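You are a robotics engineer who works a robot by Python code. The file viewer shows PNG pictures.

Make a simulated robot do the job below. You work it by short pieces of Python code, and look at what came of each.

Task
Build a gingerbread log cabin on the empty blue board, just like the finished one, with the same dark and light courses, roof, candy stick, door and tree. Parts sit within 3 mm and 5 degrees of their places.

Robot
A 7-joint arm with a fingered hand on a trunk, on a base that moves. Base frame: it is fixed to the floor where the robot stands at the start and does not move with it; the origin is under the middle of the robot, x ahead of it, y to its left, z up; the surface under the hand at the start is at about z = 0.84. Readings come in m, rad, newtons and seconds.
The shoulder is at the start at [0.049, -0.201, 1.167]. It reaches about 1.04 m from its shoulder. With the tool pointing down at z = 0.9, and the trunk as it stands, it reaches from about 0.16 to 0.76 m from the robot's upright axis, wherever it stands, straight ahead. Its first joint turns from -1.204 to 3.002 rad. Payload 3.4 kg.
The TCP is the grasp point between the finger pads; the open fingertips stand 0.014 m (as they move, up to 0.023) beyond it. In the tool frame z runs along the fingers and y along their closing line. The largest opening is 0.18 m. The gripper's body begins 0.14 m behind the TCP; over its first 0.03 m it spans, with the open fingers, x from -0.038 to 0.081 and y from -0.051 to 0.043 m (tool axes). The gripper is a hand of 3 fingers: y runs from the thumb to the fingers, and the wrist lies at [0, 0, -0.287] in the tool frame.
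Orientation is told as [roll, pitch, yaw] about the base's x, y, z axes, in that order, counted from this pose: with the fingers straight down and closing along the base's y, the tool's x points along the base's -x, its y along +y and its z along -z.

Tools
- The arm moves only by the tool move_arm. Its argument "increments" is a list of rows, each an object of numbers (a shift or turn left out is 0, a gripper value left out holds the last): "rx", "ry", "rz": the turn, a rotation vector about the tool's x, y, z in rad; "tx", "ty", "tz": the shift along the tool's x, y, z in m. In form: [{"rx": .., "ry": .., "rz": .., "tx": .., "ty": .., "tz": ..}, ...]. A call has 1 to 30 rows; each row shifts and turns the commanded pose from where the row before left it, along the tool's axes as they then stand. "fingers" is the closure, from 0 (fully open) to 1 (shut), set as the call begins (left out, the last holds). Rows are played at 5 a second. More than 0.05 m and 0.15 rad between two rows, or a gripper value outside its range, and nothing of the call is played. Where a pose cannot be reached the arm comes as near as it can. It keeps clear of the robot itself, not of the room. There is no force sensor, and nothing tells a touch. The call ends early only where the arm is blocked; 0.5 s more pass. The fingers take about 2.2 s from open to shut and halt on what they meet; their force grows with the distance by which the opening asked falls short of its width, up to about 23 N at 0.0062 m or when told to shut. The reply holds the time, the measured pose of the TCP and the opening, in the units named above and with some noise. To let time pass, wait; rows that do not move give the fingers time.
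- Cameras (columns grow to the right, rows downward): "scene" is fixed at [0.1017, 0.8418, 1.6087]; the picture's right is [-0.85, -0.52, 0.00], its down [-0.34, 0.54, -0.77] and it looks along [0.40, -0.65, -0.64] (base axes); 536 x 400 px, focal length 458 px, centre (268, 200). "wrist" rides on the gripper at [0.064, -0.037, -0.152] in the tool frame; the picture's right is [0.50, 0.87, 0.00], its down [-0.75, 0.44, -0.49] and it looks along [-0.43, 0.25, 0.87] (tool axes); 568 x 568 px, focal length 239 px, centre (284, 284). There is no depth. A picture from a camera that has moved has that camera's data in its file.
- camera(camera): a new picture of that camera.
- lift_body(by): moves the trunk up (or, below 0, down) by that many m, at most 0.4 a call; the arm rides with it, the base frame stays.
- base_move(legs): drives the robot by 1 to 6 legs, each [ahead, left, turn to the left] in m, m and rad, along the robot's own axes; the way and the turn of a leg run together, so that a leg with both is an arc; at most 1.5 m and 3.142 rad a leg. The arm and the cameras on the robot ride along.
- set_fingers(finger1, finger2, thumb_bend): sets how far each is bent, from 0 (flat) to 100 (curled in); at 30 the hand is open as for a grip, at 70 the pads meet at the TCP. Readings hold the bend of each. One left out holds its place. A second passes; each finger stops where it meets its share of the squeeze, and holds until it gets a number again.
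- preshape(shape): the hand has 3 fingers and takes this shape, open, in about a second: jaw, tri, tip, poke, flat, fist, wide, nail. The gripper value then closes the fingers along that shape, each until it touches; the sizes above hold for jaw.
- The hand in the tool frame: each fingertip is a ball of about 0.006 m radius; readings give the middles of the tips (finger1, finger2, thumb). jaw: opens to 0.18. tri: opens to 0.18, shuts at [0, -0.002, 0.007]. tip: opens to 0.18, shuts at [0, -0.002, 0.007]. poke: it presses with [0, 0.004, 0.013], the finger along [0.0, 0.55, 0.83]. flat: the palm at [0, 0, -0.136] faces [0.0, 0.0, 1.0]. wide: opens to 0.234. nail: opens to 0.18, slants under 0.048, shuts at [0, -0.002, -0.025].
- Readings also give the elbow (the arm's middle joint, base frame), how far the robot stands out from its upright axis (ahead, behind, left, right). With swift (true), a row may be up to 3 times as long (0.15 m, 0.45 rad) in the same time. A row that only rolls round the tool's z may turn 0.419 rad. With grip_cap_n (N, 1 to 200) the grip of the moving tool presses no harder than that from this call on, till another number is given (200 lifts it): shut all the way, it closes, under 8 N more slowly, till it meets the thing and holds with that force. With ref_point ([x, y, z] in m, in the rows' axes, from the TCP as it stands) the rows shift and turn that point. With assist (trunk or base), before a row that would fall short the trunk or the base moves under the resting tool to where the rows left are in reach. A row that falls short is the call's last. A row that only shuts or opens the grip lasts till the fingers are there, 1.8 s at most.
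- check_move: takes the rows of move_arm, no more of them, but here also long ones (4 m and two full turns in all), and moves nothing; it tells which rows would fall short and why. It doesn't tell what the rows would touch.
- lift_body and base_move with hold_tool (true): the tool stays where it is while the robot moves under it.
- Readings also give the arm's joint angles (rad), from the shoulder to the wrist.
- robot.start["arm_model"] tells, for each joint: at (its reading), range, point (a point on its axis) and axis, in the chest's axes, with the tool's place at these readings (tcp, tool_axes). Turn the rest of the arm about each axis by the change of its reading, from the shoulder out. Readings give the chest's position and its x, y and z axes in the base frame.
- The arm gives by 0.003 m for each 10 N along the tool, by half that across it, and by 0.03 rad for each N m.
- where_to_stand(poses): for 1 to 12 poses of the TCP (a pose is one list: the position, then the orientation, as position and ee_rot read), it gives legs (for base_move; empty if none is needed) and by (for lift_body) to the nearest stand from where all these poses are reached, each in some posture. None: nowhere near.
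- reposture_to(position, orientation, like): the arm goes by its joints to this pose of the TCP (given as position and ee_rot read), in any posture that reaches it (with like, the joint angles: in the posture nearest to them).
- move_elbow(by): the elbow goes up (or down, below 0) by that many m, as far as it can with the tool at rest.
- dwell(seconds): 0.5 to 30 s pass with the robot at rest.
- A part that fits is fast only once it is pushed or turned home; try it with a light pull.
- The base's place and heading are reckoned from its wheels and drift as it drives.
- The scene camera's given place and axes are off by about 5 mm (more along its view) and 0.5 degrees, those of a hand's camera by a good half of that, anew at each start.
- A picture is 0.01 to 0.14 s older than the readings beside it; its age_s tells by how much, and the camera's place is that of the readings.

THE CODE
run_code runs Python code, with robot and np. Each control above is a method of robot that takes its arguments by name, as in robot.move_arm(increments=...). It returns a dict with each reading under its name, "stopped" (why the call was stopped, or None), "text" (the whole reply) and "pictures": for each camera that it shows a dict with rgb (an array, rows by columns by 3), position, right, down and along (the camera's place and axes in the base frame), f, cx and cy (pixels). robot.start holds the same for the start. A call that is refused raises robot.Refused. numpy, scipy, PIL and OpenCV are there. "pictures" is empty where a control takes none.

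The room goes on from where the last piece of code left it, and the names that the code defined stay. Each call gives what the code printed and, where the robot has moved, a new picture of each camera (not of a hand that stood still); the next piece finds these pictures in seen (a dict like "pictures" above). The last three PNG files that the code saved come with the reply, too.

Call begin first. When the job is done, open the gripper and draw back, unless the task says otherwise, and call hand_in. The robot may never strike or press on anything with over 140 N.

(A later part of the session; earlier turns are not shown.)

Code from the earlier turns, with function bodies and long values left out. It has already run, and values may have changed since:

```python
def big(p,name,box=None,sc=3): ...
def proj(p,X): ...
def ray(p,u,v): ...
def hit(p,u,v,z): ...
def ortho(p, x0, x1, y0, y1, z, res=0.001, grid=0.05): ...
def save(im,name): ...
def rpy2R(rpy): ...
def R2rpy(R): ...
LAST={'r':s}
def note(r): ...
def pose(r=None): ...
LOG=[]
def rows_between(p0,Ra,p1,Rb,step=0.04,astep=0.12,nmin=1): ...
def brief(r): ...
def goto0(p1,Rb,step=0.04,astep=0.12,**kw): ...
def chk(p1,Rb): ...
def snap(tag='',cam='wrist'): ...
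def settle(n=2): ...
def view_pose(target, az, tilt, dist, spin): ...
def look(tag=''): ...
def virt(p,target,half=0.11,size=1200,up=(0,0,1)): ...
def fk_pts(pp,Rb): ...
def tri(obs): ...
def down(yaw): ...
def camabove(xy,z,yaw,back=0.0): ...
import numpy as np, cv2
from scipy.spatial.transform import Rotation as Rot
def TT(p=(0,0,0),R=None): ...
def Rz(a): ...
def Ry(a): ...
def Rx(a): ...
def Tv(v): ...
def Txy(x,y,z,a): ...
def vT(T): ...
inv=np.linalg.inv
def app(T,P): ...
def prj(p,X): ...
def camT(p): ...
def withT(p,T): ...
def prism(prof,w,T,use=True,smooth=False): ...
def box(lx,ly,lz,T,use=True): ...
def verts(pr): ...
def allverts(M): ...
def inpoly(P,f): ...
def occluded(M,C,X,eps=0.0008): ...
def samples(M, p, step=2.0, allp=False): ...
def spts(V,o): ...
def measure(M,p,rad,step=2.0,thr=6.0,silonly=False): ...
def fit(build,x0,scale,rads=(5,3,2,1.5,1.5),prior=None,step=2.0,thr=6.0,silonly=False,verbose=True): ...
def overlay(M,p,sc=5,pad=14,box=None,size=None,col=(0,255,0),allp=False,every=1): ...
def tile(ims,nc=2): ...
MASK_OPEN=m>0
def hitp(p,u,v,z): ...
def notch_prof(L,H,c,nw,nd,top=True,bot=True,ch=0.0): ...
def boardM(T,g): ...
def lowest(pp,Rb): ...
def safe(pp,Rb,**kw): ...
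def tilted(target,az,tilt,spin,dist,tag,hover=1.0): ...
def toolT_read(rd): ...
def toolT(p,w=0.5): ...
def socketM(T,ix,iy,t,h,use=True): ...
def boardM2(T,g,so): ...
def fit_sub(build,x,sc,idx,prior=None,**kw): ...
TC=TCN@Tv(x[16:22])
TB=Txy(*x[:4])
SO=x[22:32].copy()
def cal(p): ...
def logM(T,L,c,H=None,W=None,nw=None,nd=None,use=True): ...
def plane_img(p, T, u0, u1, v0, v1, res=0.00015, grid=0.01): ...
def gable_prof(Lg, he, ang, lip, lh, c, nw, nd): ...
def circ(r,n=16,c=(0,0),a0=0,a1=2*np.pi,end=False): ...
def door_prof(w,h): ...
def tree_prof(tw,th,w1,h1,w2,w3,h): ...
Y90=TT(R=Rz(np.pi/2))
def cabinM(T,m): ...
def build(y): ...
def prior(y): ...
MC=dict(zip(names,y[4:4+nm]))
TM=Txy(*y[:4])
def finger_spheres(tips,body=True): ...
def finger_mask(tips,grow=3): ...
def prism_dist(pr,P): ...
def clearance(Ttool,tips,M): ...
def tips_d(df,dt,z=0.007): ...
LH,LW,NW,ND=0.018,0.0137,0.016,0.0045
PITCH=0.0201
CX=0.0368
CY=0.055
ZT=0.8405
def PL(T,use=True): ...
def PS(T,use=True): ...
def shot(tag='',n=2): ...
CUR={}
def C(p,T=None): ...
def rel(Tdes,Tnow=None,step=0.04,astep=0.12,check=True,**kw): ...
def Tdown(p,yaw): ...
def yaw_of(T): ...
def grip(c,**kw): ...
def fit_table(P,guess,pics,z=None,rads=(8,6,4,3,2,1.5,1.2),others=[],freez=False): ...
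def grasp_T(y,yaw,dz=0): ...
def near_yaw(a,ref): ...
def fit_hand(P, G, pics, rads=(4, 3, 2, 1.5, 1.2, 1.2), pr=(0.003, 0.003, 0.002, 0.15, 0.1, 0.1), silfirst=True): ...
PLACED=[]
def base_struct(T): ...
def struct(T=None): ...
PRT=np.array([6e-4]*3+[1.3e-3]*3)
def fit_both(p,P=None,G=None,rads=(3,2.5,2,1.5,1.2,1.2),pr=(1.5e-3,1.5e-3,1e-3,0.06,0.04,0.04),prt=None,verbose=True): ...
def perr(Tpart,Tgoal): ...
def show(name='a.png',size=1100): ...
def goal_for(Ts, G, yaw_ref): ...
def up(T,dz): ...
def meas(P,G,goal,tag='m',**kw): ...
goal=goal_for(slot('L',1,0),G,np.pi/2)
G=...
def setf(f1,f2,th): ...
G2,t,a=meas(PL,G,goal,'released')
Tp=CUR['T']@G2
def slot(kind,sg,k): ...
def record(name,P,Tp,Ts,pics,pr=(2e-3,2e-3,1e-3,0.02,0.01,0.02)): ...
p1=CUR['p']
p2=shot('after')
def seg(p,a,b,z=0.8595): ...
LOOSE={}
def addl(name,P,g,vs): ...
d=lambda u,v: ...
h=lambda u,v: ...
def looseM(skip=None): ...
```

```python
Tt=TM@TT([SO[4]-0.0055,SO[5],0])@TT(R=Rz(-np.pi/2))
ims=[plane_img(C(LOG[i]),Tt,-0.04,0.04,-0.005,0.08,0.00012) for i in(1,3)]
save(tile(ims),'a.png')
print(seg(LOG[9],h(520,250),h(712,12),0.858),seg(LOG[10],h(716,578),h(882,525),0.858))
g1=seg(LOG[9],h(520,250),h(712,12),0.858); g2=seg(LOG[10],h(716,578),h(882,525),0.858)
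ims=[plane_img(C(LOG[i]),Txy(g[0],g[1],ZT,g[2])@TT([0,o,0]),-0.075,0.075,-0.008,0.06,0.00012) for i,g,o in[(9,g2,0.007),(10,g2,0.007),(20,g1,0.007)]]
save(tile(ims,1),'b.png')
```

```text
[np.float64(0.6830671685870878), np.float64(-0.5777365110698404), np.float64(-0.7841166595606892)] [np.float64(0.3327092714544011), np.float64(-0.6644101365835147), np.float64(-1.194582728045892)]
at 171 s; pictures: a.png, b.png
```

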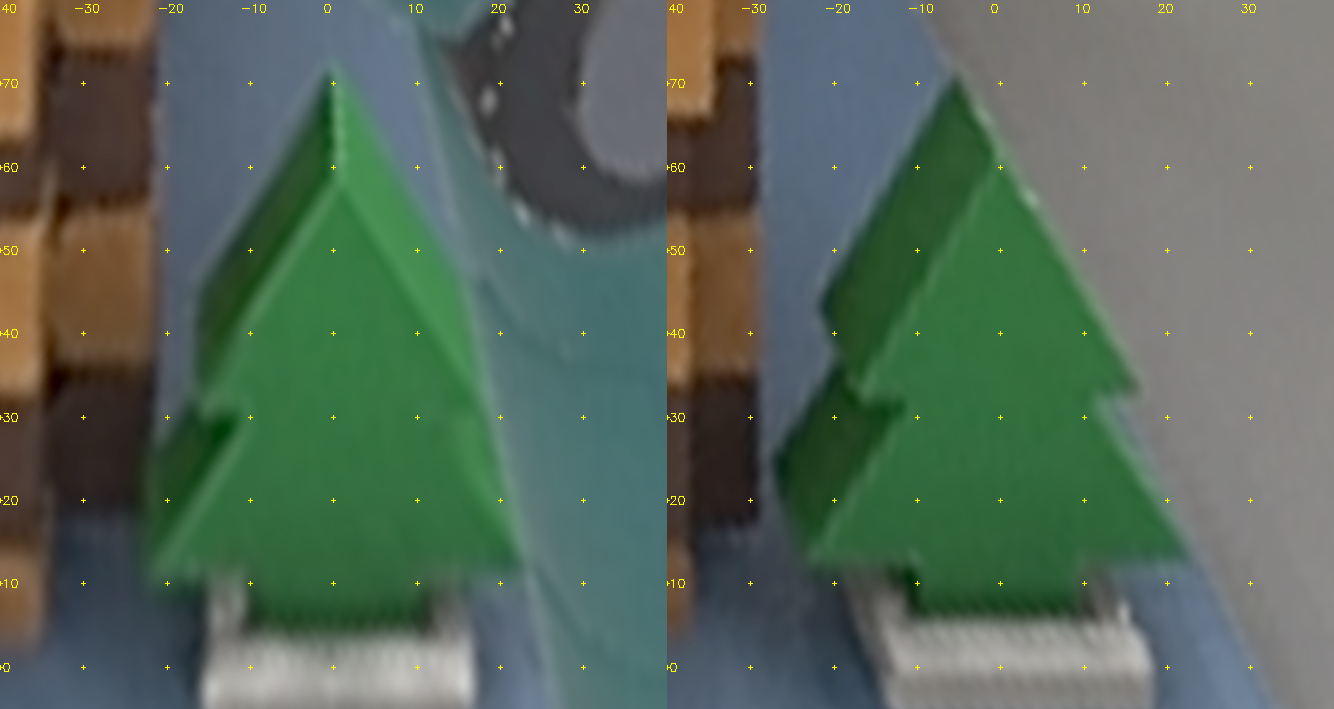

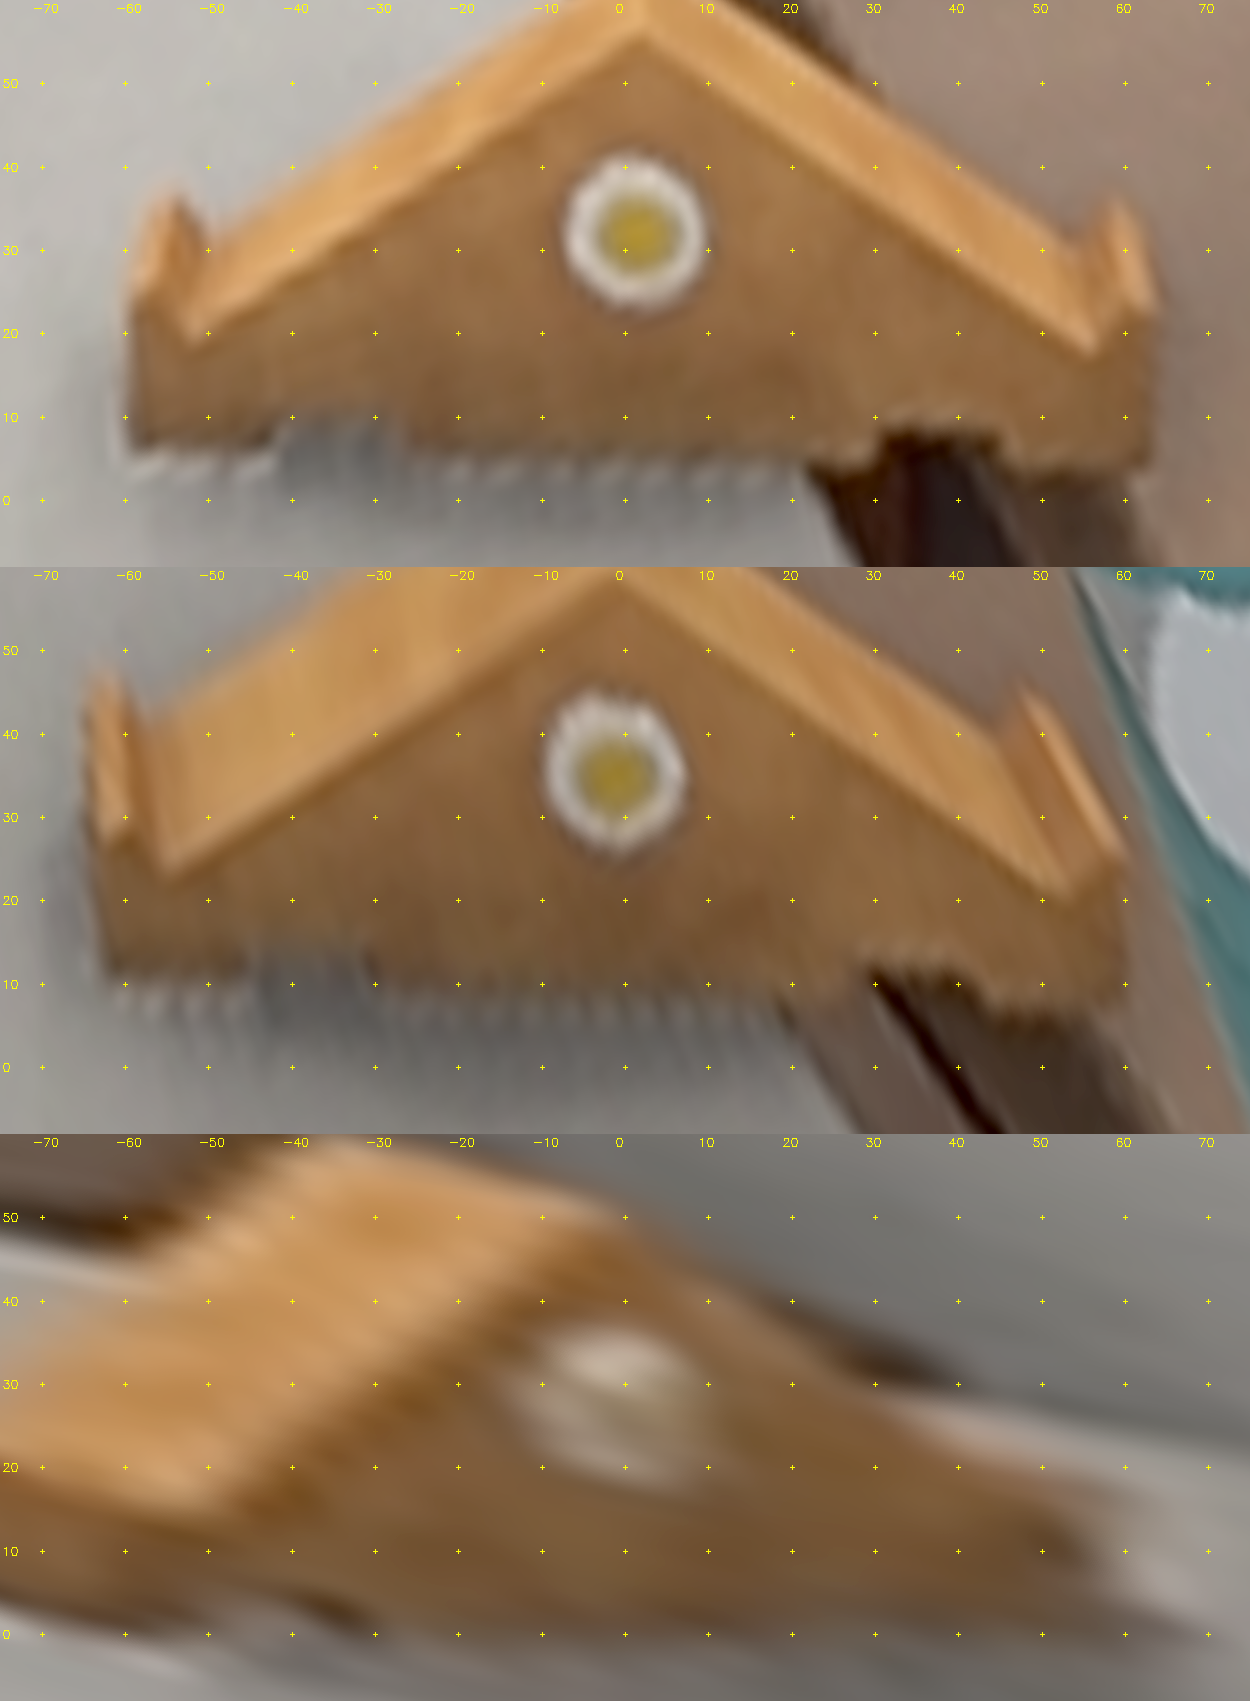

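```python
def gable_prof2(Lg,xa,he,top,xl,zl,zo,c=0.0367,nw=0.016,nd=0.0045):
    b=[[-Lg,0]]
    for cc in(-c,c): b+=[[cc-nw/2,0],[cc-nw/2,nd],[cc+nw/2,nd],[cc+nw/2,0]]
    return b+[[Lg,0],[Lg,zo],[xl,zl],[xa,he],[0,top],[-xa,he],[-xl,zl],[-Lg,zo]]
def multi(mk,y0,scl,vs,rads1=(6,5,4,3),pidx=None,prw=None,rads2=(2.5,2,1.5,1.2,1.2)):
    n=len(y0); y0=np.array(y0,float)
    def b(y):
        M=mk(y[:n]); return [(M,C(LOG[i],LOG[i]['T0']@Tv(y[n+6*k:n+6*k+6]))) for k,i in enumerate(vs)]
    Y=np.r_[y0,np.zeros(6*len(vs))]; S=np.r_[scl,np.tile([1e-3]*3+[4e-3]*3,len(vs))]
    pri=lambda y:np.r_[(y[:n]-y0)/prw,y[n:]/np.tile(PRT,len(vs))]
    Y,info=fit_sub(b,Y,S,pidx,rads=rads1,silonly=True,verbose=False)
    Y,info=fit(b,Y,S,rads=rads2,prior=pri,step=1.5); print((Y[:n]*1000).round(1))
    return Y[:n],b(Y)
gp0=[0.0623,0.0547,0.0135,0.0518,0.059,0.0195,0.0175,0.0137]
mk=lambda y:[prism(gable_prof2(*y[7:14]),y[14],Txy(y[0],y[1],y[6],y[2])),prism(gable_prof2(*y[7:14]),y[14],Txy(y[3],y[4],y[6],y[5]))]
y,B=multi(mk,[*g1,g2[0]-0.004,g2[1]-0.002,g2[2],0.841,*gp0],[1e-3,1e-3,1e-2]*2+[1e-3]*9,[8,9,10,11,20],pidx=range(6),prw=np.r_[[1]*6,1e-3,[1.5e-3]*8])
GP=y[7:]; yg=y
def PG(T,use=True): return [prism(gable_prof2(*GP[:7]),GP[7],T@TT([0,0,-LH/2]),use)]
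LOOSE['G1']=(PG,np.r_[y[0:3],0.8502]); LOOSE['G2']=(PG,np.r_[y[3:6],0.8502])
ims=[overlay([B[0][0][0]],B[0][1],size=500),overlay([B[1][0][0]],B[1][1],size=500),overlay([B[2][0][1]],B[2][1],size=500)]
# tree
gt=seg(LOG[10],h(560,268),h(642,268),0.854); print(gt)
mk=lambda y:[prism(tree_prof(*y[4:11]),y[11],Txy(y[0],y[1],y[3],y[2])),prism(tree_prof(*y[4:11]),y[11],TM@TT([SO[4],SO[5],0])@Y90@TT(y[12:15]))]+socketM(TM@TT([SO[4],SO[5],0]),SO[6],SO[7],SO[8],SO[9],False)
y,B=multi(mk,[*gt,0.841,0.020,0.012,0.045,0.032,0.023,0.034,0.060,0.0115,0,0,0],[1e-3,1e-3,1e-2]+[1e-3]*12,[7,8,9,10,11,3,2,1],pidx=range(3),prw=np.r_[[1]*3,1e-3,[1.5e-3]*11])
TP=y[4:12]
def PT(T,use=True): return [prism(tree_prof(*TP[:7]),TP[7],T,use)]
LOOSE['tree']=(PT,np.r_[y[:4]])
ims+=[overlay([B[k][0][0]],B[k][1],size=500) for k in(1,2,4)]
gd=seg(LOG[11],(268,261),(275,279),0.875)
gd=[0.388,-0.291,0.3]
mk=lambda y:[prism(door_prof(*y[4:6]),y[6],Txy(y[0],y[1],y[3],y[2]),True,True)]
y,B=multi(mk,[*gd,0.841,0.032,0.05,0.0115],[1e-3,1e-3,1e-2]+[1e-3]*4,[22,0,7,8,11,14,13],pidx=range(3),prw=np.r_[[1]*3,1e-3,[1.5e-3]*3])
DP=y[4:]
def PD(T,use=True): return [prism(door_prof(*DP[:2]),DP[2],T,use,True)]
LOOSE['door']=(PD,y[:4])
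ims+=[overlay(*B[k],size=500) for k in(0,1,5)]
save(tile(ims,3),'a.png')
```

```text
fit n=1571 med=0.10 inl=0.94
[  682.   -576.9  -796.8   328.7  -667.5 -1177.4   840.3    62.9    55.     13.6    52.4    59.3    19.4    17.8    13.5]
[np.float64(0.5116314092540841), np.float64(-0.5135348370833719), np.float64(-1.570179835461797)]
fit n=1086 med=0.15 inl=0.91
[  512.1  -513.5 -1578.3   840.6    19.1    11.6    46.7    31.7    21.8    34.8    60.9    11.2    -0.     -0.5    -0.5]
fit n=728 med=0.12 inl=0.95
[ 386.2 -295.3  401.4  840.4   31.    49.2   11.4]
at 171 s; pictures: a.png
```

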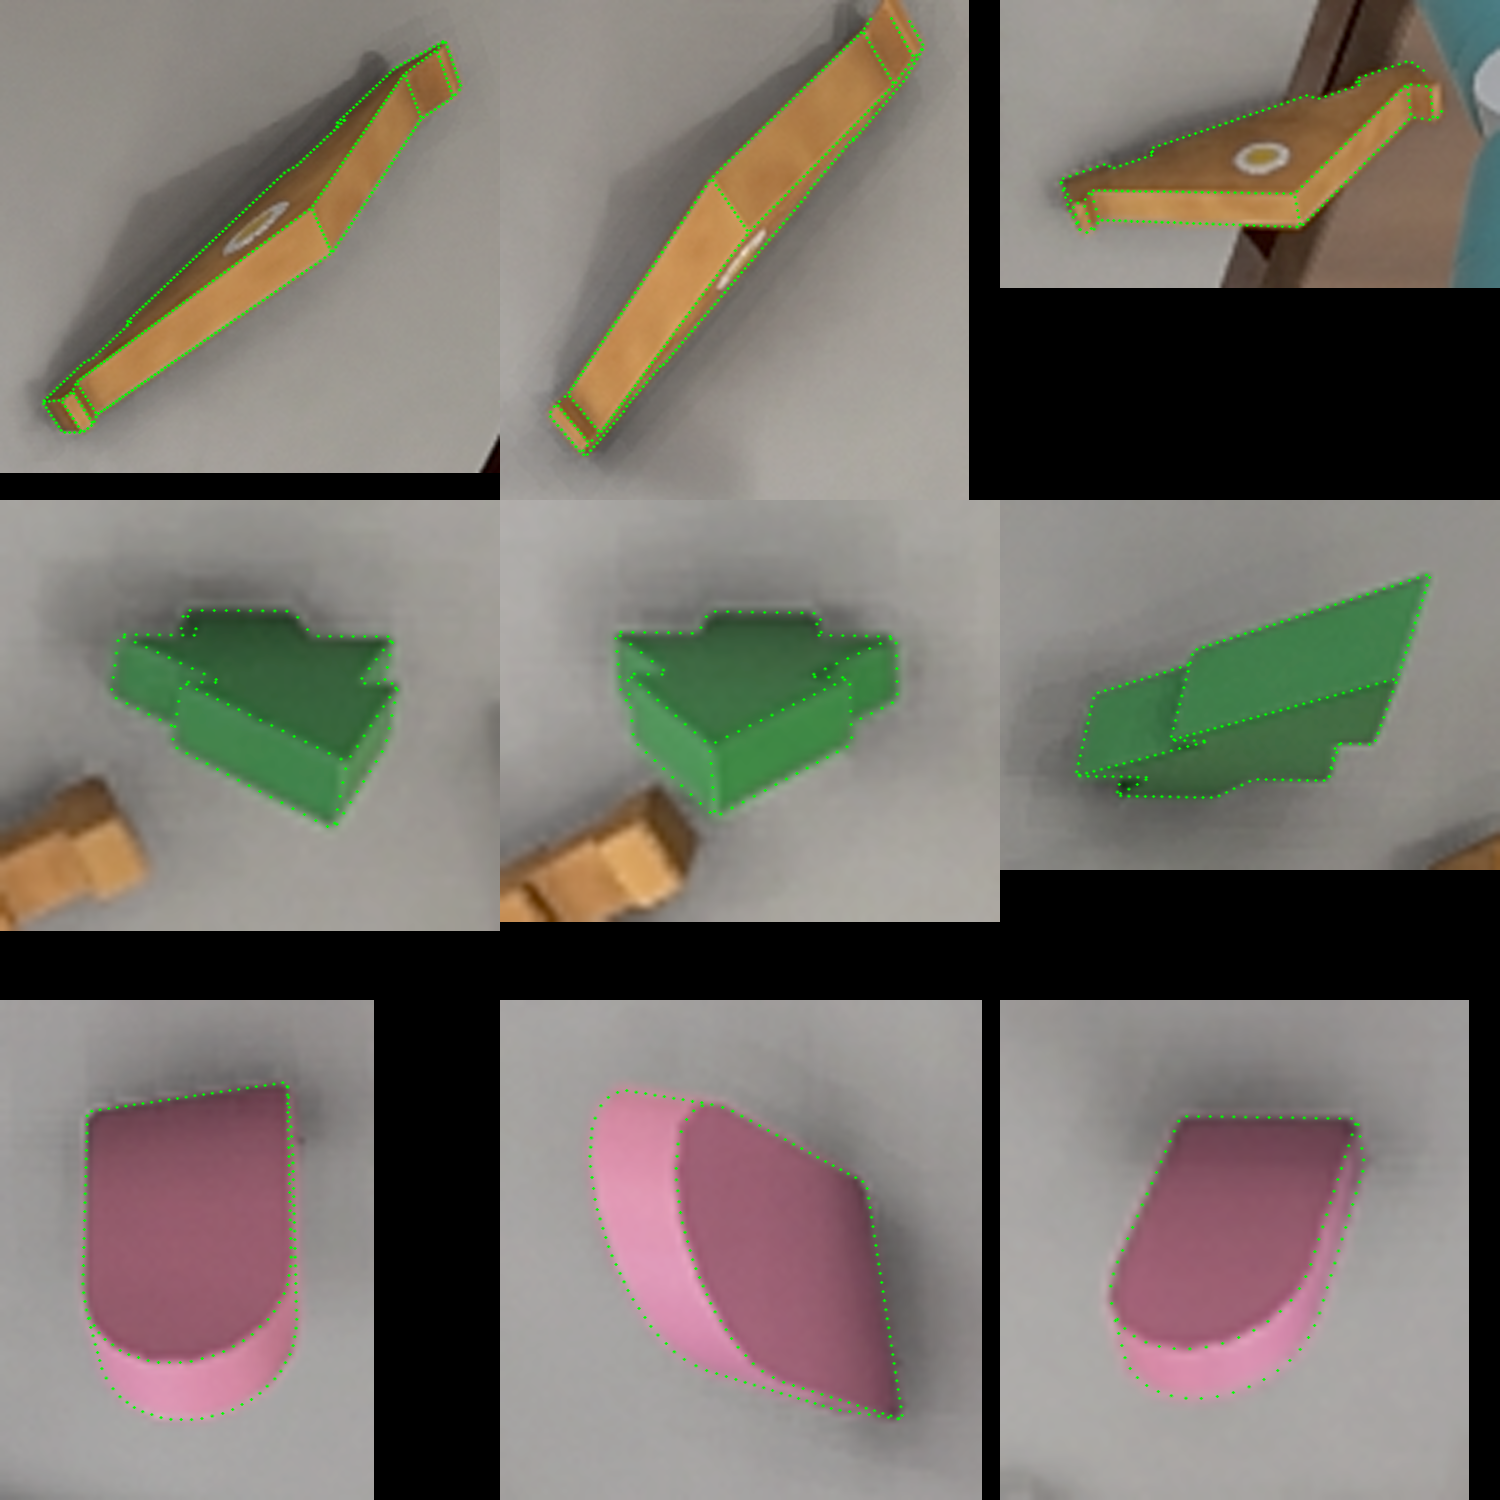

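```python
XZ=TT(R=Rx(np.pi/2))
def roofM(T,l,w,t,gs=0.046,gr=0.0062,gh=0.014,use=True,guse=False):
    return [box(l,w,t,T,use)]+[prism(circ(gr,12),gh,T@TT([k*gs,0,t+gh/2])@XZ,guse,True) for k in(-1,0,1)]
p=C(LOG[7]); r1=hit(p,305/2,183/2,0.858); r2=hit(p,835/2,200/2,0.858); print(r1,r2)
a1=seg(LOG[7],h(327,292),h(280,50),0.858); a2=seg(LOG[7],h(828,303),h(840,75),0.858); print(a1,a2)
mk=lambda y:roofM(Txy(y[0],y[1],y[6],y[2]),*y[7:10])+roofM(Txy(y[3],y[4],y[6],y[5]),*y[7:10])
y,B=multi(mk,[*a1,*a2,0.8405,0.1495,0.0654,0.0057],[1e-3,1e-3,1e-2]*2+[1e-3]*4,[7,8,6,1,20,0,17],pidx=range(6),prw=np.r_[[1]*6,0.5e-3,[1.5e-3]*3],rads1=(4,3,2))
RP=y[7:]
def PR(T,use=True): return roofM(T,*RP,use=use)
LOOSE['R1']=(PR,np.r_[y[:3],y[6]]); LOOSE['R2']=(PR,np.r_[y[3:6],y[6]])
ims=[overlay(B[0][0][:4],B[0][1],size=600,allp=True),overlay(B[1][0][4:],B[1][1],size=600,allp=True),overlay(B[4][0][:4],B[4][1],size=600,allp=True)]
gs=seg(LOG[7],h(410,398),h(573,540),0.847)
mk=lambda y:[prism(circ(y[4],20),y[5],Txy(y[0],y[1],y[3],y[2])@Y90,True,True)]
y,B=multi(mk,[*gs,0.847,0.0065,0.1403],[1e-3,1e-3,1e-2]+[1e-3]*3,[7,0,17,14,20,16],pidx=range(3),prw=np.r_[[1]*3,1e-3,[1.5e-3]*2],rads1=(4,3,2))
KP=y[4:]
def PK(T,use=True): return [prism(circ(KP[0],20),KP[1],T@Y90,use,True)]
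LOOSE['stick']=(PK,y[:4])
ims+=[overlay(*B[0],size=600)]
save(tile(ims),'a.png')
Tr=TM@TT([-MC['px'],0,MC['pz']],Ry(-MC['pang']))
save(plane_img(C(LOG[5]),Tr@TT([0,-0.046,0]),-0.02,0.02,-0.004,0.028,0.00005,0.005),'b.png')
```

```text
[ 0.70374 -0.07476  0.858  ] [ 0.69764 -0.32666  0.858  ]
[np.float64(0.7038153021228539), np.float64(-0.07515471031377871), np.float64(-0.023065888722673532)] [np.float64(0.697779159520445), np.float64(-0.3258796466681033), np.float64(0.20661622335235647)]
fit n=2634 med=0.13 inl=0.93
[ 704.4  -72.3  -21.   698.4 -328.5  217.4  841.4  152.1   67.1    0.7]
fit n=879 med=0.13 inl=0.91
[  556.8  -154.1 -2344.5   846.3     6.4   139.8]
at 171 s; pictures: a.png, b.png
```

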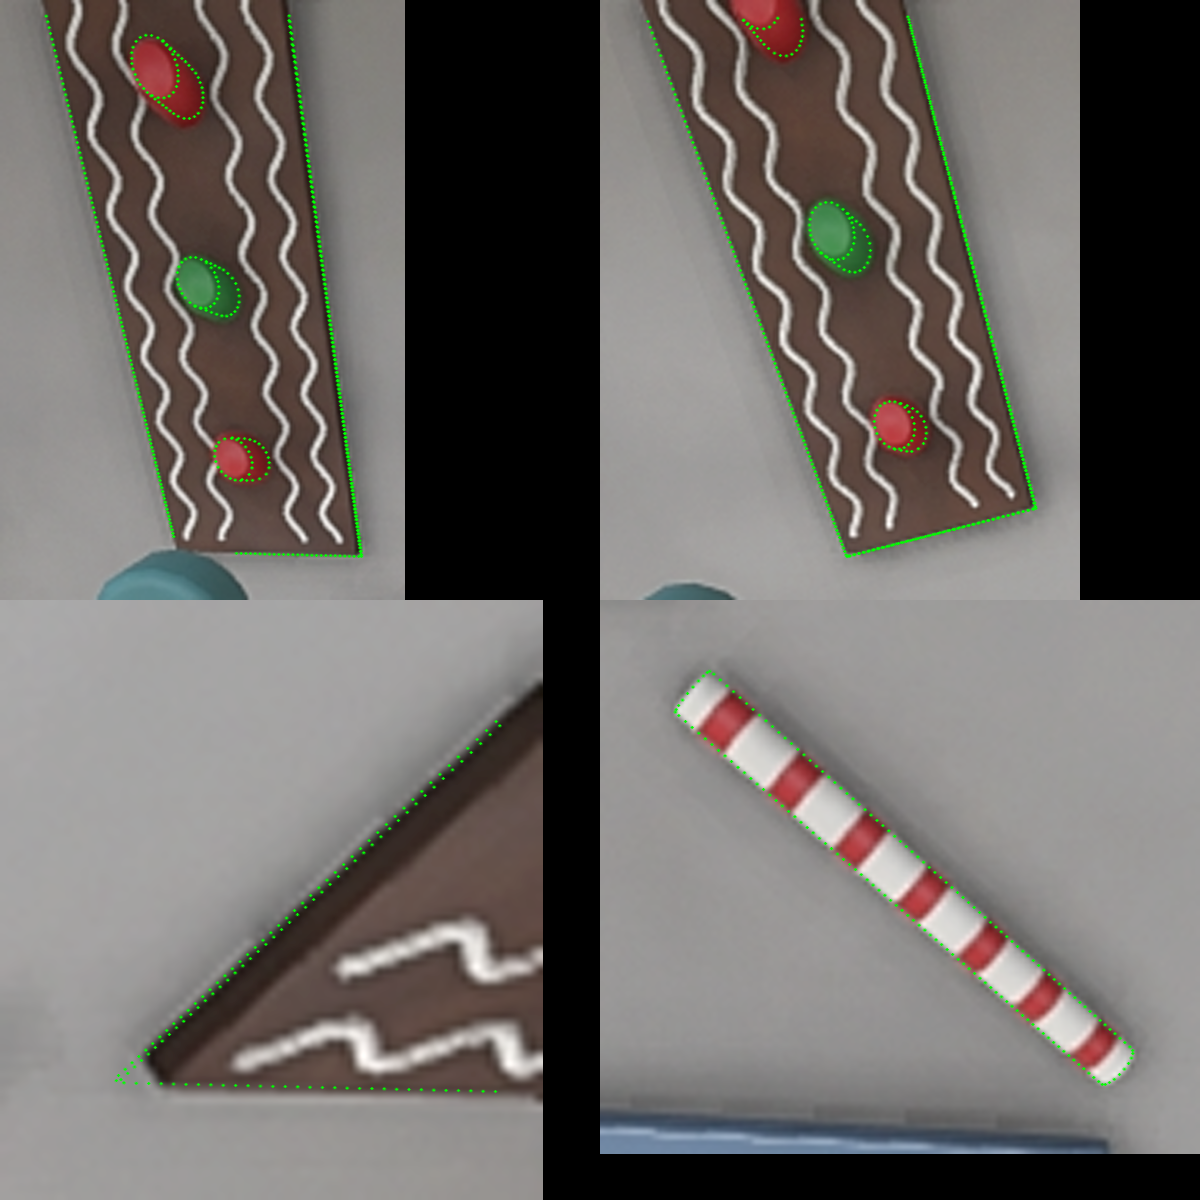

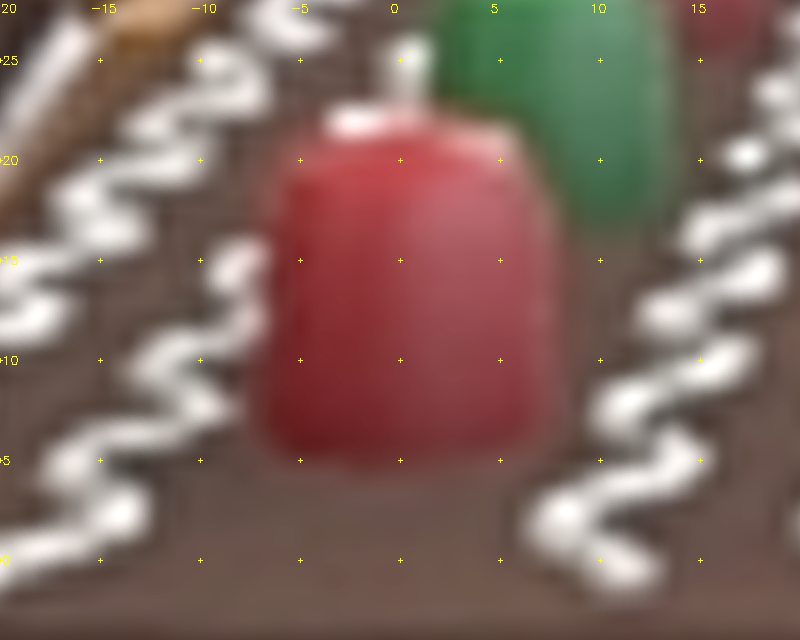

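```python
RP=np.array([0.1495,0.0654,0.0057])
def PR(T,use=True):
    l,w,t=RP; M=[box(l,w,t,T,use)]
    for k in(-1,0,1):
        M+=[prism(circ(0.0073,12),0.009,T@TT([k*0.046,0,t+0.0045])@XZ,False,True),prism(circ(0.0058,12),0.0055,T@TT([k*0.046,0,t+0.0118])@XZ,False,True)]
    return M
for n,vs in[('R1',[7,6,1,20,17]),('R2',[7,8,9,14])]:
    y,info=fit_table(PR,LOOSE[n][1],[LOG[i] for i in vs],0.8405,rads=(4,3,2,1.5,1.2,1.2)); LOOSE[n]=(PR,y)
def modelM():
    M=cabinM(TM,MC)+PT(TM@TT([SO[4],SO[5],0])@Y90)+[box(0.188,0.259,0.0135,TM@TT([0,0,-0.0135]))]
    for sg in(1,-1): M+=PR(TM@TT([sg*MC['px'],0,MC['pz']],Ry(sg*MC['pang']))@Y90)[1:]
    return M
TW=Txy(0.83,0,0,-0.058)
def roomM(): return [box(0.2,3,2.0,TW@TT([0.09,0,0]))]
def world(skip=None): return looseM(skip)+modelM()+struct()+[box(0.188,0.259,0.0135,TB@TT([0,0,-0.0135]))]+roomM()
def path_clear(Ta,Tb,tips,M,n=8):
    v=vT(inv(Ta)@Tb); out=[]
    for f in np.linspace(0,1,n):
        T=TT(Ta[:3,3]*(1-f)+Tb[:3,3]*f,Ta[:3,:3]@Rot.from_rotvec(v[3:]*f).as_matrix()); out.append(clearance(T,tips,M))
    return min(out)
P,y=LOOSE['DL2']
for yw in(y[2],y[2]+np.pi):
    print(yw,path_clear(grasp_T(y,yw,0.08),grasp_T(y,yw),tips_d(0.029,0.029),world('DL2')))
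setf(60,60,60)
rel(up(CUR['T'],0.05)); yaw=y[2]
print(path_clear(CUR['T'],grasp_T(y,yaw,0.08),tips_d(0.029,0.029),world('DL2')))
rel(grasp_T(y,yaw,0.08)); p=shot('h'); y,info=fit_table(P,y,[p],0.8502,rads=(4,3,2,1.5,1.2,1.2),freez=True)
rel(grasp_T(y,yaw,0.02),step=0.02); p=shot('h'); y,info=fit_table(P,y,[p],0.8502,rads=(3,2,1.5,1.2),freez=True)
print('err',(vT(inv(grasp_T(y,near_yaw(y[2],yaw),0.02))@p['T0'])*1000).round(1))
```

```text
table fit [ 0.704  -0.0727 -0.0214  0.8404] n 975 med 0.20 inl 0.95
table fit [ 0.6979 -0.3284  0.2166  0.8405] n 1015 med 0.21 inl 0.95
1.515435829366509 (np.float64(12.9), 74, 0, 2)
4.657028482956302 (np.float64(20.5), 74, 2, 55)
setf [60.0, 60.0, 60.0] [[24.6, 13.6, 7.1], [-24.6, 14.4, 7.0], [-0.1, -28.9, 7.2]] w 0.0344 None
(np.float64(64.6), 45, 2, 56)
table fit [0.5489 0.0802 1.5155 0.8507] n 245 med 0.06 inl 0.92
table fit [0.549  0.0808 1.5164 0.8499] n 334 med 0.06 inl 0.96
err [ 0.4 -1.8 -1.   0.9 -0.   1.7]
at 176 s; pictures: scene, wrist
```

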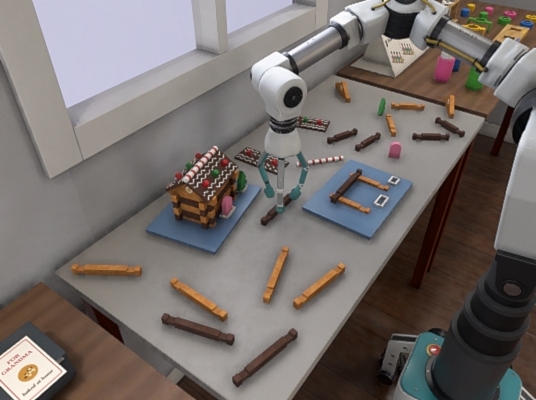

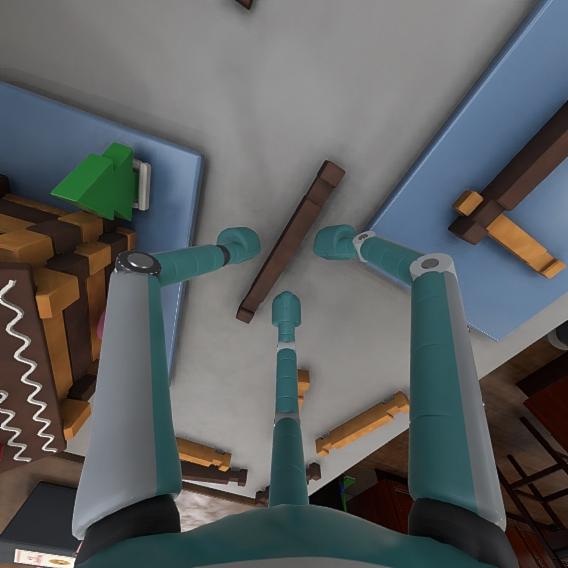

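```python
GOFF=np.array([0,0.002,-0.010])
setf(58,58,62)
rel(grasp_T(y,near_yaw(y[2],yaw),0.003),step=0.008); p=shot('h'); y,info=fit_table(P,y,[p],0.8502,rads=(3,2,1.5,1.2),freez=True)
print('err',(vT(inv(grasp_T(y,near_yaw(y[2],yaw),0.003))@p['T0'])*1000).round(1))
rel(grasp_T(y,near_yaw(y[2],yaw))); p=shot('h'); y,info=fit_table(P,y,[p],0.8502,rads=(3,2,1.5,1.2),freez=True)
G=inv(p['T0'])@Txy(y[0],y[1],y[3],y[2]); G,info=fit_hand(P,G,[p])
setf(63,63,65); p=shot('h'); G,info=fit_hand(P,G,[p])
setf(63,63,72); p=shot('h'); G,info=fit_hand(P,G,[p]); print(LAST['r']['fingertips'],LAST['r']['bend'])
rel(up(CUR['T'],0.02),step=0.007); p=shot('l1'); G,info=fit_hand(PL,G,[p]); print(LAST['r']['fingertips'])
note(robot.dwell(seconds=5)); p=shot('l3'); G,info=fit_hand(PL,G,[p]); print(LAST['r']['fingertips'])
save(overlay(PL(G),withT(p,TC),size=900,pad=40),'a.png')
```

```text
setf [57.0, 57.0, 62.0] [[30.7, 18.0, 7.0], [-31.0, 17.7, 7.5], [-0.3, -25.0, 7.2]] w 0.0372 None
table fit [0.5491 0.0812 1.5155 0.8508] n 351 med 0.09 inl 0.89
err [ 0.2 -0.5 -0.  -0.5  0.6  1.7]
table fit [0.549  0.0808 1.5169 0.8503] n 365 med 0.07 inl 0.92
in hand mm [-0.14 -2.55  9.62] deg [  0.42  -0.03 179.65] n 493 med 0.07 inl 0.95 sd [0.11 0.11 0.51 5.96 8.   1.9 ]
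setf [63.0, 63.0, 65.0] [[19.2, 12.1, 7.3], [-20.1, 10.6, 7.5], [0.3, -17.4, 6.9]] w 0.0204 None
in hand mm [-0.2  -2.51  9.76] deg [  0.4   -0.05 179.65] n 444 med 0.07 inl 0.94 sd [0.11 0.12 0.55 6.21 8.4  1.97]
setf [63.0, 63.0, 68.0] [[18.4, 10.8, 8.2], [-18.7, 11.4, 6.7], [0.5, -11.8, 7.6]] w 0.0152 None
in hand mm [-0.12 -0.81  9.98] deg [  0.97  -0.18 179.43] n 413 med 0.08 inl 0.94 sd [0.11 0.12 0.55 6.55 8.68 2.07]
[[0.0197, 0.011, 0.0083], [-0.0187, 0.0114, 0.0067], [0.0005, -0.0118, 0.0076]] [63.0, 63.0, 68.0]
in hand mm [-0.17 -0.86 10.08] deg [  1.91  -0.27 179.73] n 418 med 0.08 inl 0.90 sd [0.11 0.11 0.53 6.46 8.23 1.9 ]
[[0.0197, 0.011, 0.0083], [-0.0187, 0.0114, 0.0067], [0.0001, -0.0126, 0.0077]]
in hand mm [-0.16 -0.86 10.12] deg [  1.9   -0.31 179.72] n 420 med 0.09 inl 0.92 sd [0.11 0.11 0.53 6.47 8.27 1.85]
[[0.0197, 0.011, 0.0083], [-0.0187, 0.0114, 0.0067], [0.0001, -0.0126, 0.0077]]
at 191 s; pictures: scene, wrist, a.png
```

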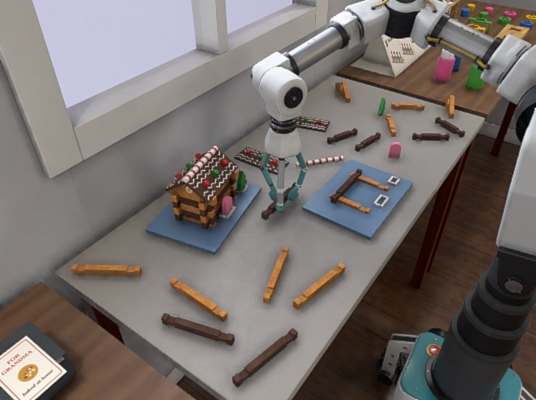

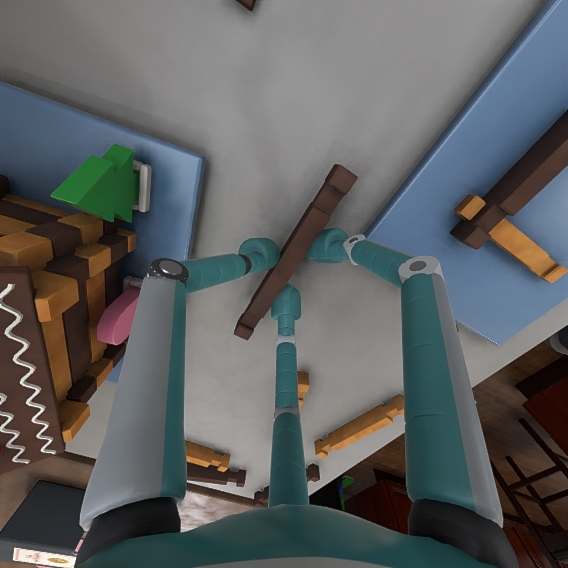

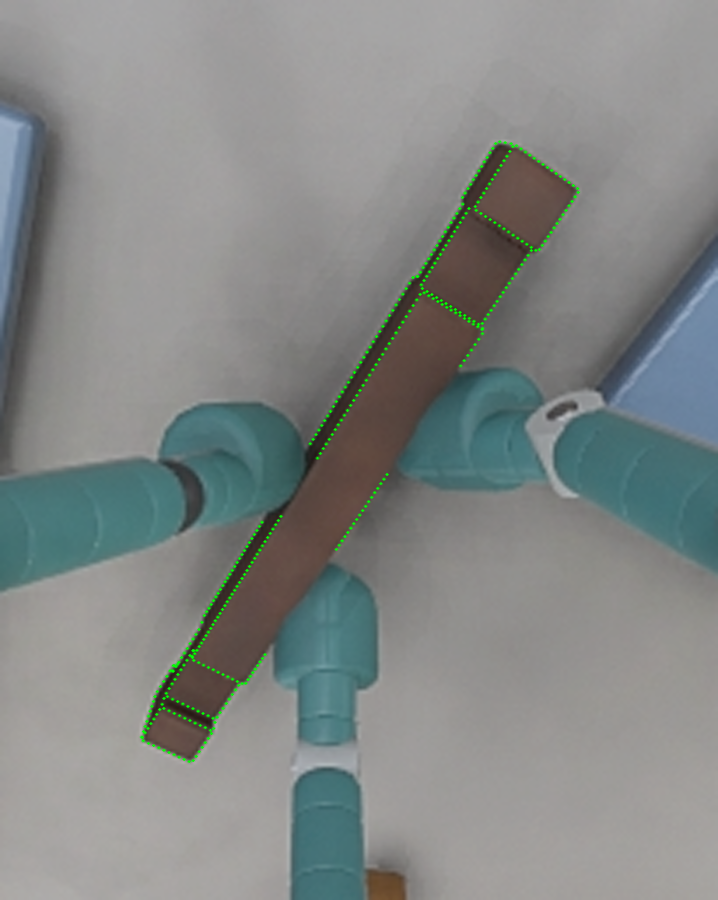

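```python
def dbend(b): return 0.006+(70-b)*0.00229
def Gnom(bf,zc=0.010,w=0.014): return TT([0,dbend(bf)/2-0.0051-w/2,zc],Rx(np.pi))
def tips_grip(bf,w=0.014): return tips_d(dbend(bf),0.0051+0.0045+w-dbend(bf)/2)
M=struct()+[box(0.188,0.259,0.0135,TB@TT([0,0,-0.0135]))]
for bf in(63,61,60,59,58):
    for zc in(0.010,0.0115):
        out=[]
        for yr in(np.pi/2,3*np.pi/2):
            Gn=Gnom(bf,zc); g=goal_for(slot('L',-1,0),Gn,yr); out.append(clearance(g@inv(Gn),tips_grip(bf),M)); out.append(clearance(g@inv(Gn),tips_d(dbend(bf-2),-tips_grip(bf)[2][1]+0.005),M)[0])
        print(bf,zc,out)
```

```text
63 0.01 [(np.float64(-3.0), 2, 1, 27), np.float64(-0.5), (np.float64(-3.9), 2, 2, 53), np.float64(-0.8)]
63 0.0115 [(np.float64(-1.6), 2, 1, 27), np.float64(0.8), (np.float64(-2.5), 2, 2, 53), np.float64(0.3)]
61 0.01 [(np.float64(-0.4), 2, 1, 27), np.float64(1.7), (np.float64(-3.9), 2, 2, 53), np.float64(-0.9)]
61 0.0115 [(np.float64(0.7), 2, 1, 27), np.float64(2.8), (np.float64(-2.5), 2, 2, 53), np.float64(0.2)]
60 0.01 [(np.float64(0.8), 2, 1, 26), np.float64(3.3), (np.float64(-4.0), 2, 2, 53), np.float64(-0.9)]
60 0.0115 [(np.float64(2.0), 2, 1, 26), np.float64(4.2), (np.float64(-2.6), 2, 2, 53), np.float64(0.2)]
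59 0.01 [(np.float64(2.0), 2, 1, 26), np.float64(2.1), (np.float64(-4.0), 2, 2, 53), np.float64(-0.9)]
59 0.0115 [(np.float64(3.1), 2, 1, 26), np.float64(3.0), (np.float64(-2.6), 2, 2, 53), np.float64(0.2)]
58 0.01 [(np.float64(3.2), 11, 2, 53), np.float64(0.6), (np.float64(-4.1), 2, 2, 53), np.float64(-0.9)]
58 0.0115 [(np.float64(4.4), 2, 1, 26), np.float64(1.6), (np.float64(-2.7), 2, 2, 53), np.float64(0.1)]
at 191 s; pictures: none, as the robot has not moved
```

```python
def bend_d(d): return 70-(d-0.006)/0.00229
def norm_G(G):
    return G@TT(R=Rz(np.pi)) if G[0,0]<0 else G
def Tpart(y): return Txy(y[0],y[1],y[3],y[2])
def tool_for(y,Gn,yaw_ref):
    c=[Tpart(y)@inv(Gn),Tpart(y)@TT(R=Rz(np.pi))@inv(Gn)]
    return min(c,key=lambda T:abs((yaw_of(T)-yaw_ref+np.pi)%(2*np.pi)-np.pi))
def close_on(P,y,bf,zc,yaw,w=0.014,tol=0.7,lift=0.02,z0=None):
    # hand is already around the part, near its place
    Gn=Gnom(bf,zc,w); Gn[1,3]-=0.0003; z0=y[3] if z0 is None else z0
    for it in range(3):
        p=shot('g'); y,info=fit_table(P,y,[p],z0,rads=(3,2,1.5,1.2),freez=True)
        Td=tool_for(y,Gn,yaw); e=vT(inv(Td)@p['T0'])*1000; print('  err',e.round(1))
        if info['inl']<0.7: raise RuntimeError('bad fit')
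        if np.abs(e[:3]).max()<tol and abs(e[5])<8: break
        rel(Td,step=0.005)
    G=norm_G(inv(p['T0'])@Tpart(y))
    bt=bend_d(-(Gn[1,3]-w/2-0.0045))
    setf(bf,bf,bt-1.5); setf(bf,bf,bt+4)
    p=shot('g'); G,info=fit_hand(P,G,[p])
    if lift:
        rel(up(CUR['T'],lift),step=0.007); p=shot('l'); G,info=fit_hand(P,G,[p]); print(LAST['r']['bend'],LAST['r']['fingertips'])
        if info['inl']<0.7: raise RuntimeError('bad hand fit')
    return G
G=norm_G(G)
Tl=CUR['T']@G; yl=np.array([Tl[0,3],Tl[1,3],np.arctan2(Tl[1,0],Tl[0,0]),0.8502])
rel(up(Tpart(yl),0.003)@inv(G),step=0.007); p=shot('d'); print((CUR['T']@G)[2,3]); rel(Tpart(yl)@inv(G)); p=shot('d'); print((CUR['T']@G)[2,3])
setf(56,56,65); p=shot('d')
y,info=fit_table(PL,yl,[p],0.8502,rads=(3,2,1.5,1.2),freez=True)
Gn=Gnom(59,0.0115); rel(tool_for(y,Gn,yaw),step=0.003)
G=close_on(PL,y,59,0.0115,yaw,z0=0.8502); del LOOSE['DL2']
rel(up(CUR['T'],0.05))
goal=goal_for(slot('L',-1,0),G,np.pi/2)
rel(up(goal,0.065)@inv(G)); G,t,a=meas(PL,G,goal)
rel(up(goal,0.03)@inv(G),step=0.015); G,t,a=meas(PL,G,goal)
rel(up(goal,0.014)@inv(G),step=0.008); G,t,a=meas(PL,G,goal)
print(clearance(goal@inv(G),LAST['r']['fingertips'],M)); show()
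```

```text
0.8547894326606732
0.8492325618970296
setf [56.0, 56.0, 65.0] [[32.0, 19.4, 7.2], [-31.8, 18.9, 6.7], [0.1, -16.9, 7.5]] w 0.0334 None
table fit [ 0.5465  0.0793 -1.6333  0.8499] n 360 med 0.07 inl 0.91
table fit [ 0.5468  0.0798 -1.6321  0.849 ] n 342 med 0.07 inl 0.93
  err [-0.4  0.4  0.6  2.8 -2.4 -2.3]
setf [59.0, 59.0, 66.0] [[26.9, 17.0, 6.8], [-27.2, 16.0, 6.7], [-0.1, -14.0, 6.5]] w 0.0254 None
setf [59.0, 59.0, 69.0] [[27.6, 15.3, 6.7], [-27.1, 14.8, 7.7], [-0.1, -8.3, 6.9]] w 0.021 None
in hand mm [ 0.34  3.   11.4 ] deg [-0.74  0.21 -0.26] n 409 med 0.07 inl 0.91 sd [0.11 0.14 0.56 6.78 8.6  2.26]
in hand mm [ 0.35  2.88 11.79] deg [-1.59 -0.08 -0.48] n 403 med 0.08 inl 0.89 sd [0.11 0.13 0.55 6.86 8.5  2.18]
[59.0, 59.0, 69.0] [[0.0276, 0.0153, 0.0067], [-0.0268, 0.0139, 0.0082], [-0.0001, -0.0083, 0.0069]]
 corr [ 0.8  0.   0.  -0.   0.1  0. ] struct n871 med 0.10 in 0.97 held n404 med 0.12 in 0.92
m part-goal mm [ 0.81 -2.08 65.76] deg [-0.47 -0.29 -0.45] | hand [ 0.4  2.7 11.8] [-1.7 -0.1 -0.5]
 corr [ 0.1  0.4  0.3 -0.3  0.2  1. ] struct n958 med 0.10 in 0.96 held n404 med 0.11 in 0.90
m part-goal mm [-0.33  0.76 31.48] deg [-0.09 -0.1   0.03] | hand [ 0.3  2.7 11.6] [-1.6 -0.3 -0.5]
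 corr [ 1.  -0.7  0.3  0.1  0.6  1.8] struct n1094 med 0.13 in 0.96 held n390 med 0.11 in 0.94
m part-goal mm [-0.41  1.38 13.71] deg [0.47 0.38 0.05] | hand [ 0.4  2.7 11.7] [-1.4 -0.2 -0.5]
(np.float64(2.4), 2, 1, 26)
at 208 s; pictures: scene, wrist, a.png
```

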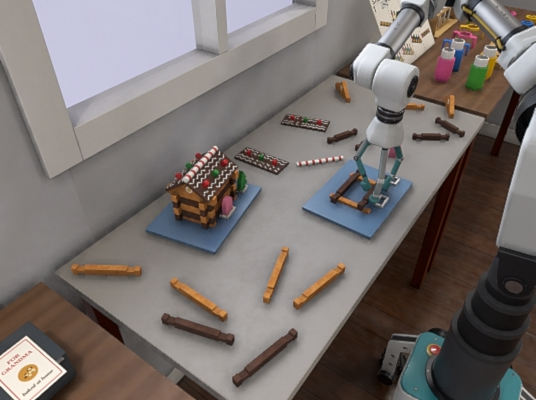

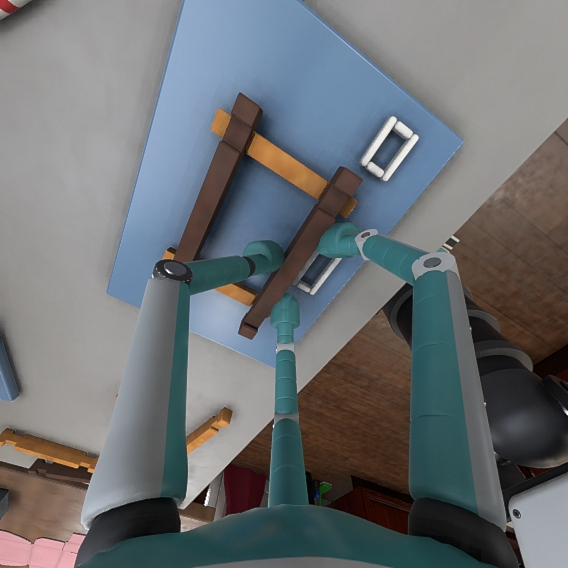

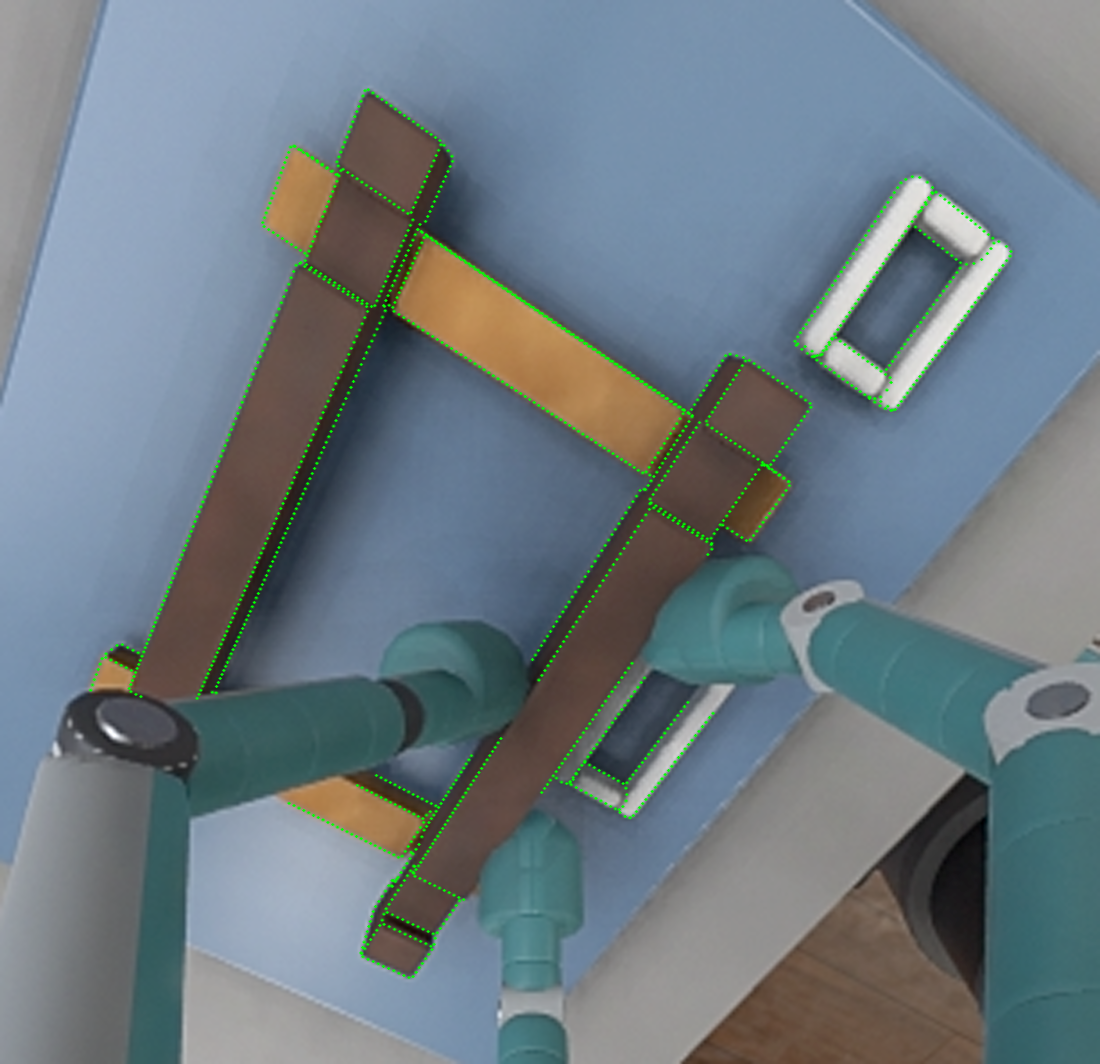

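```python
def lat_err(t,a,c): return max(abs(t[0]),abs(t[1])+abs(np.radians(a[2]))*c*1000)
def seat(P,G,goal,c,h0=0.012,steps=(0.007,0.003,0.0),tol=0.45):
    for it in range(7):
        rel(up(goal,h0)@inv(G),step=0.006); G,t,a=meas(P,G,goal,'align',verbose=False)
        if lat_err(t,a,c)<tol+0.05*it and abs(t[2]-h0*1000)<1.2: break
    else: raise RuntimeError('no alignment')
    Gs=G.copy()
    for hh in steps:
        rel(up(goal,hh)@inv(G),step=0.0025); G,t,a=meas(P,G,goal,'down%.0f'%(hh*1000),verbose=False)
        slip=vT(inv(Gs)@G)
        if hh>0.001 and (abs(slip[2])>0.0012 or abs(slip[4])>0.025 or lat_err(t,a,c)>1.5): show(); raise RuntimeError('check: slip %s'%slip)
    if t[2]>0.9:
        rel(up(goal,0.0)@inv(G),step=0.0025); G,t,a=meas(P,G,goal,'down',verbose=False)
    return G
def release(name,P,G,goal,Ts,bf,df=2.5,dt=3.0,lift=0.07):
    bt=bend_d(-LAST['r']['fingertips'][2][1])
    setf(bf-df,bf-df,bt-dt); G2,t,a=meas(P,G,goal,'released',verbose=False); Tp=CUR['T']@G2; p1=CUR['p']
    print('clear',clearance(CUR['T'],LAST['r']['fingertips'],P(Tp)))
    rel(up(CUR['T'],0.024),step=0.008); rel(up(CUR['T'],lift-0.024)); p2=shot('after')
    record(name,P,Tp,Ts,[p1,p2]); show()
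G=seat(PL,G,goal,CY)
release('L0front',PL,G,goal,slot('L',-1,0),59,df=2)
```

```text
align part-goal mm [-0.07  0.41 12.63] deg [ 0.3  -0.34  0.05] | hand [ 0.4  2.7 11.6] [-1.4 -0.2 -0.5]
align part-goal mm [-0.36 -0.8  11.64] deg [-0.04  0.15  0.07] | hand [ 0.4  2.7 11.6] [-1.4 -0.2 -0.5]
align part-goal mm [ 0.57  0.31 12.58] deg [-0.01  0.15  0.06] | hand [ 0.4  2.7 11.6] [-1.4 -0.2 -0.5]
align part-goal mm [-1.   -0.38 11.37] deg [0.   0.21 0.04] | hand [ 0.4  2.7 11.7] [-1.4 -0.2 -0.5]
align part-goal mm [ 0.31  0.59 11.35] deg [-0.17 -0.64  0.05] | hand [ 0.4  2.7 11.5] [-1.4 -0.3 -0.5]
down7 part-goal mm [-0.34 -0.7   6.43] deg [0.03 0.2  0.02] | hand [ 0.4  2.7 11.5] [-1.3 -0.3 -0.5]
down3 part-goal mm [-0.09  0.07  3.52] deg [-0.11  0.32  0.02] | hand [ 0.4  2.7 11.7] [-1.4 -0.2 -0.5]
down0 part-goal mm [-0.03 -0.11 -0.45] deg [-0.27  0.42 -0.52] | hand [ 0.4  2.8 11.8] [-1.8  0.3 -0.6]
setf [56.0, 56.0, 66.0] [[33.6, 18.3, 6.3], [-33.3, 19.6, 8.8], [-0.6, -14.7, 7.9]] w 0.0324 None
released part-goal mm [-0.09 -0.44 -0.26] deg [-0.23  0.34 -0.47] | hand [ 0.3  3.1 11.6] [-1.7  0.2 -0.5]
clear (np.float64(0.5), 0, 0, 1)
RECORD L0front mm [ 0.06  0.43 -0.18] deg [ 0.23 -0.28 -0.44] med 0.12 inl 0.89
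at 221 s; pictures: scene, wrist, a.png
```

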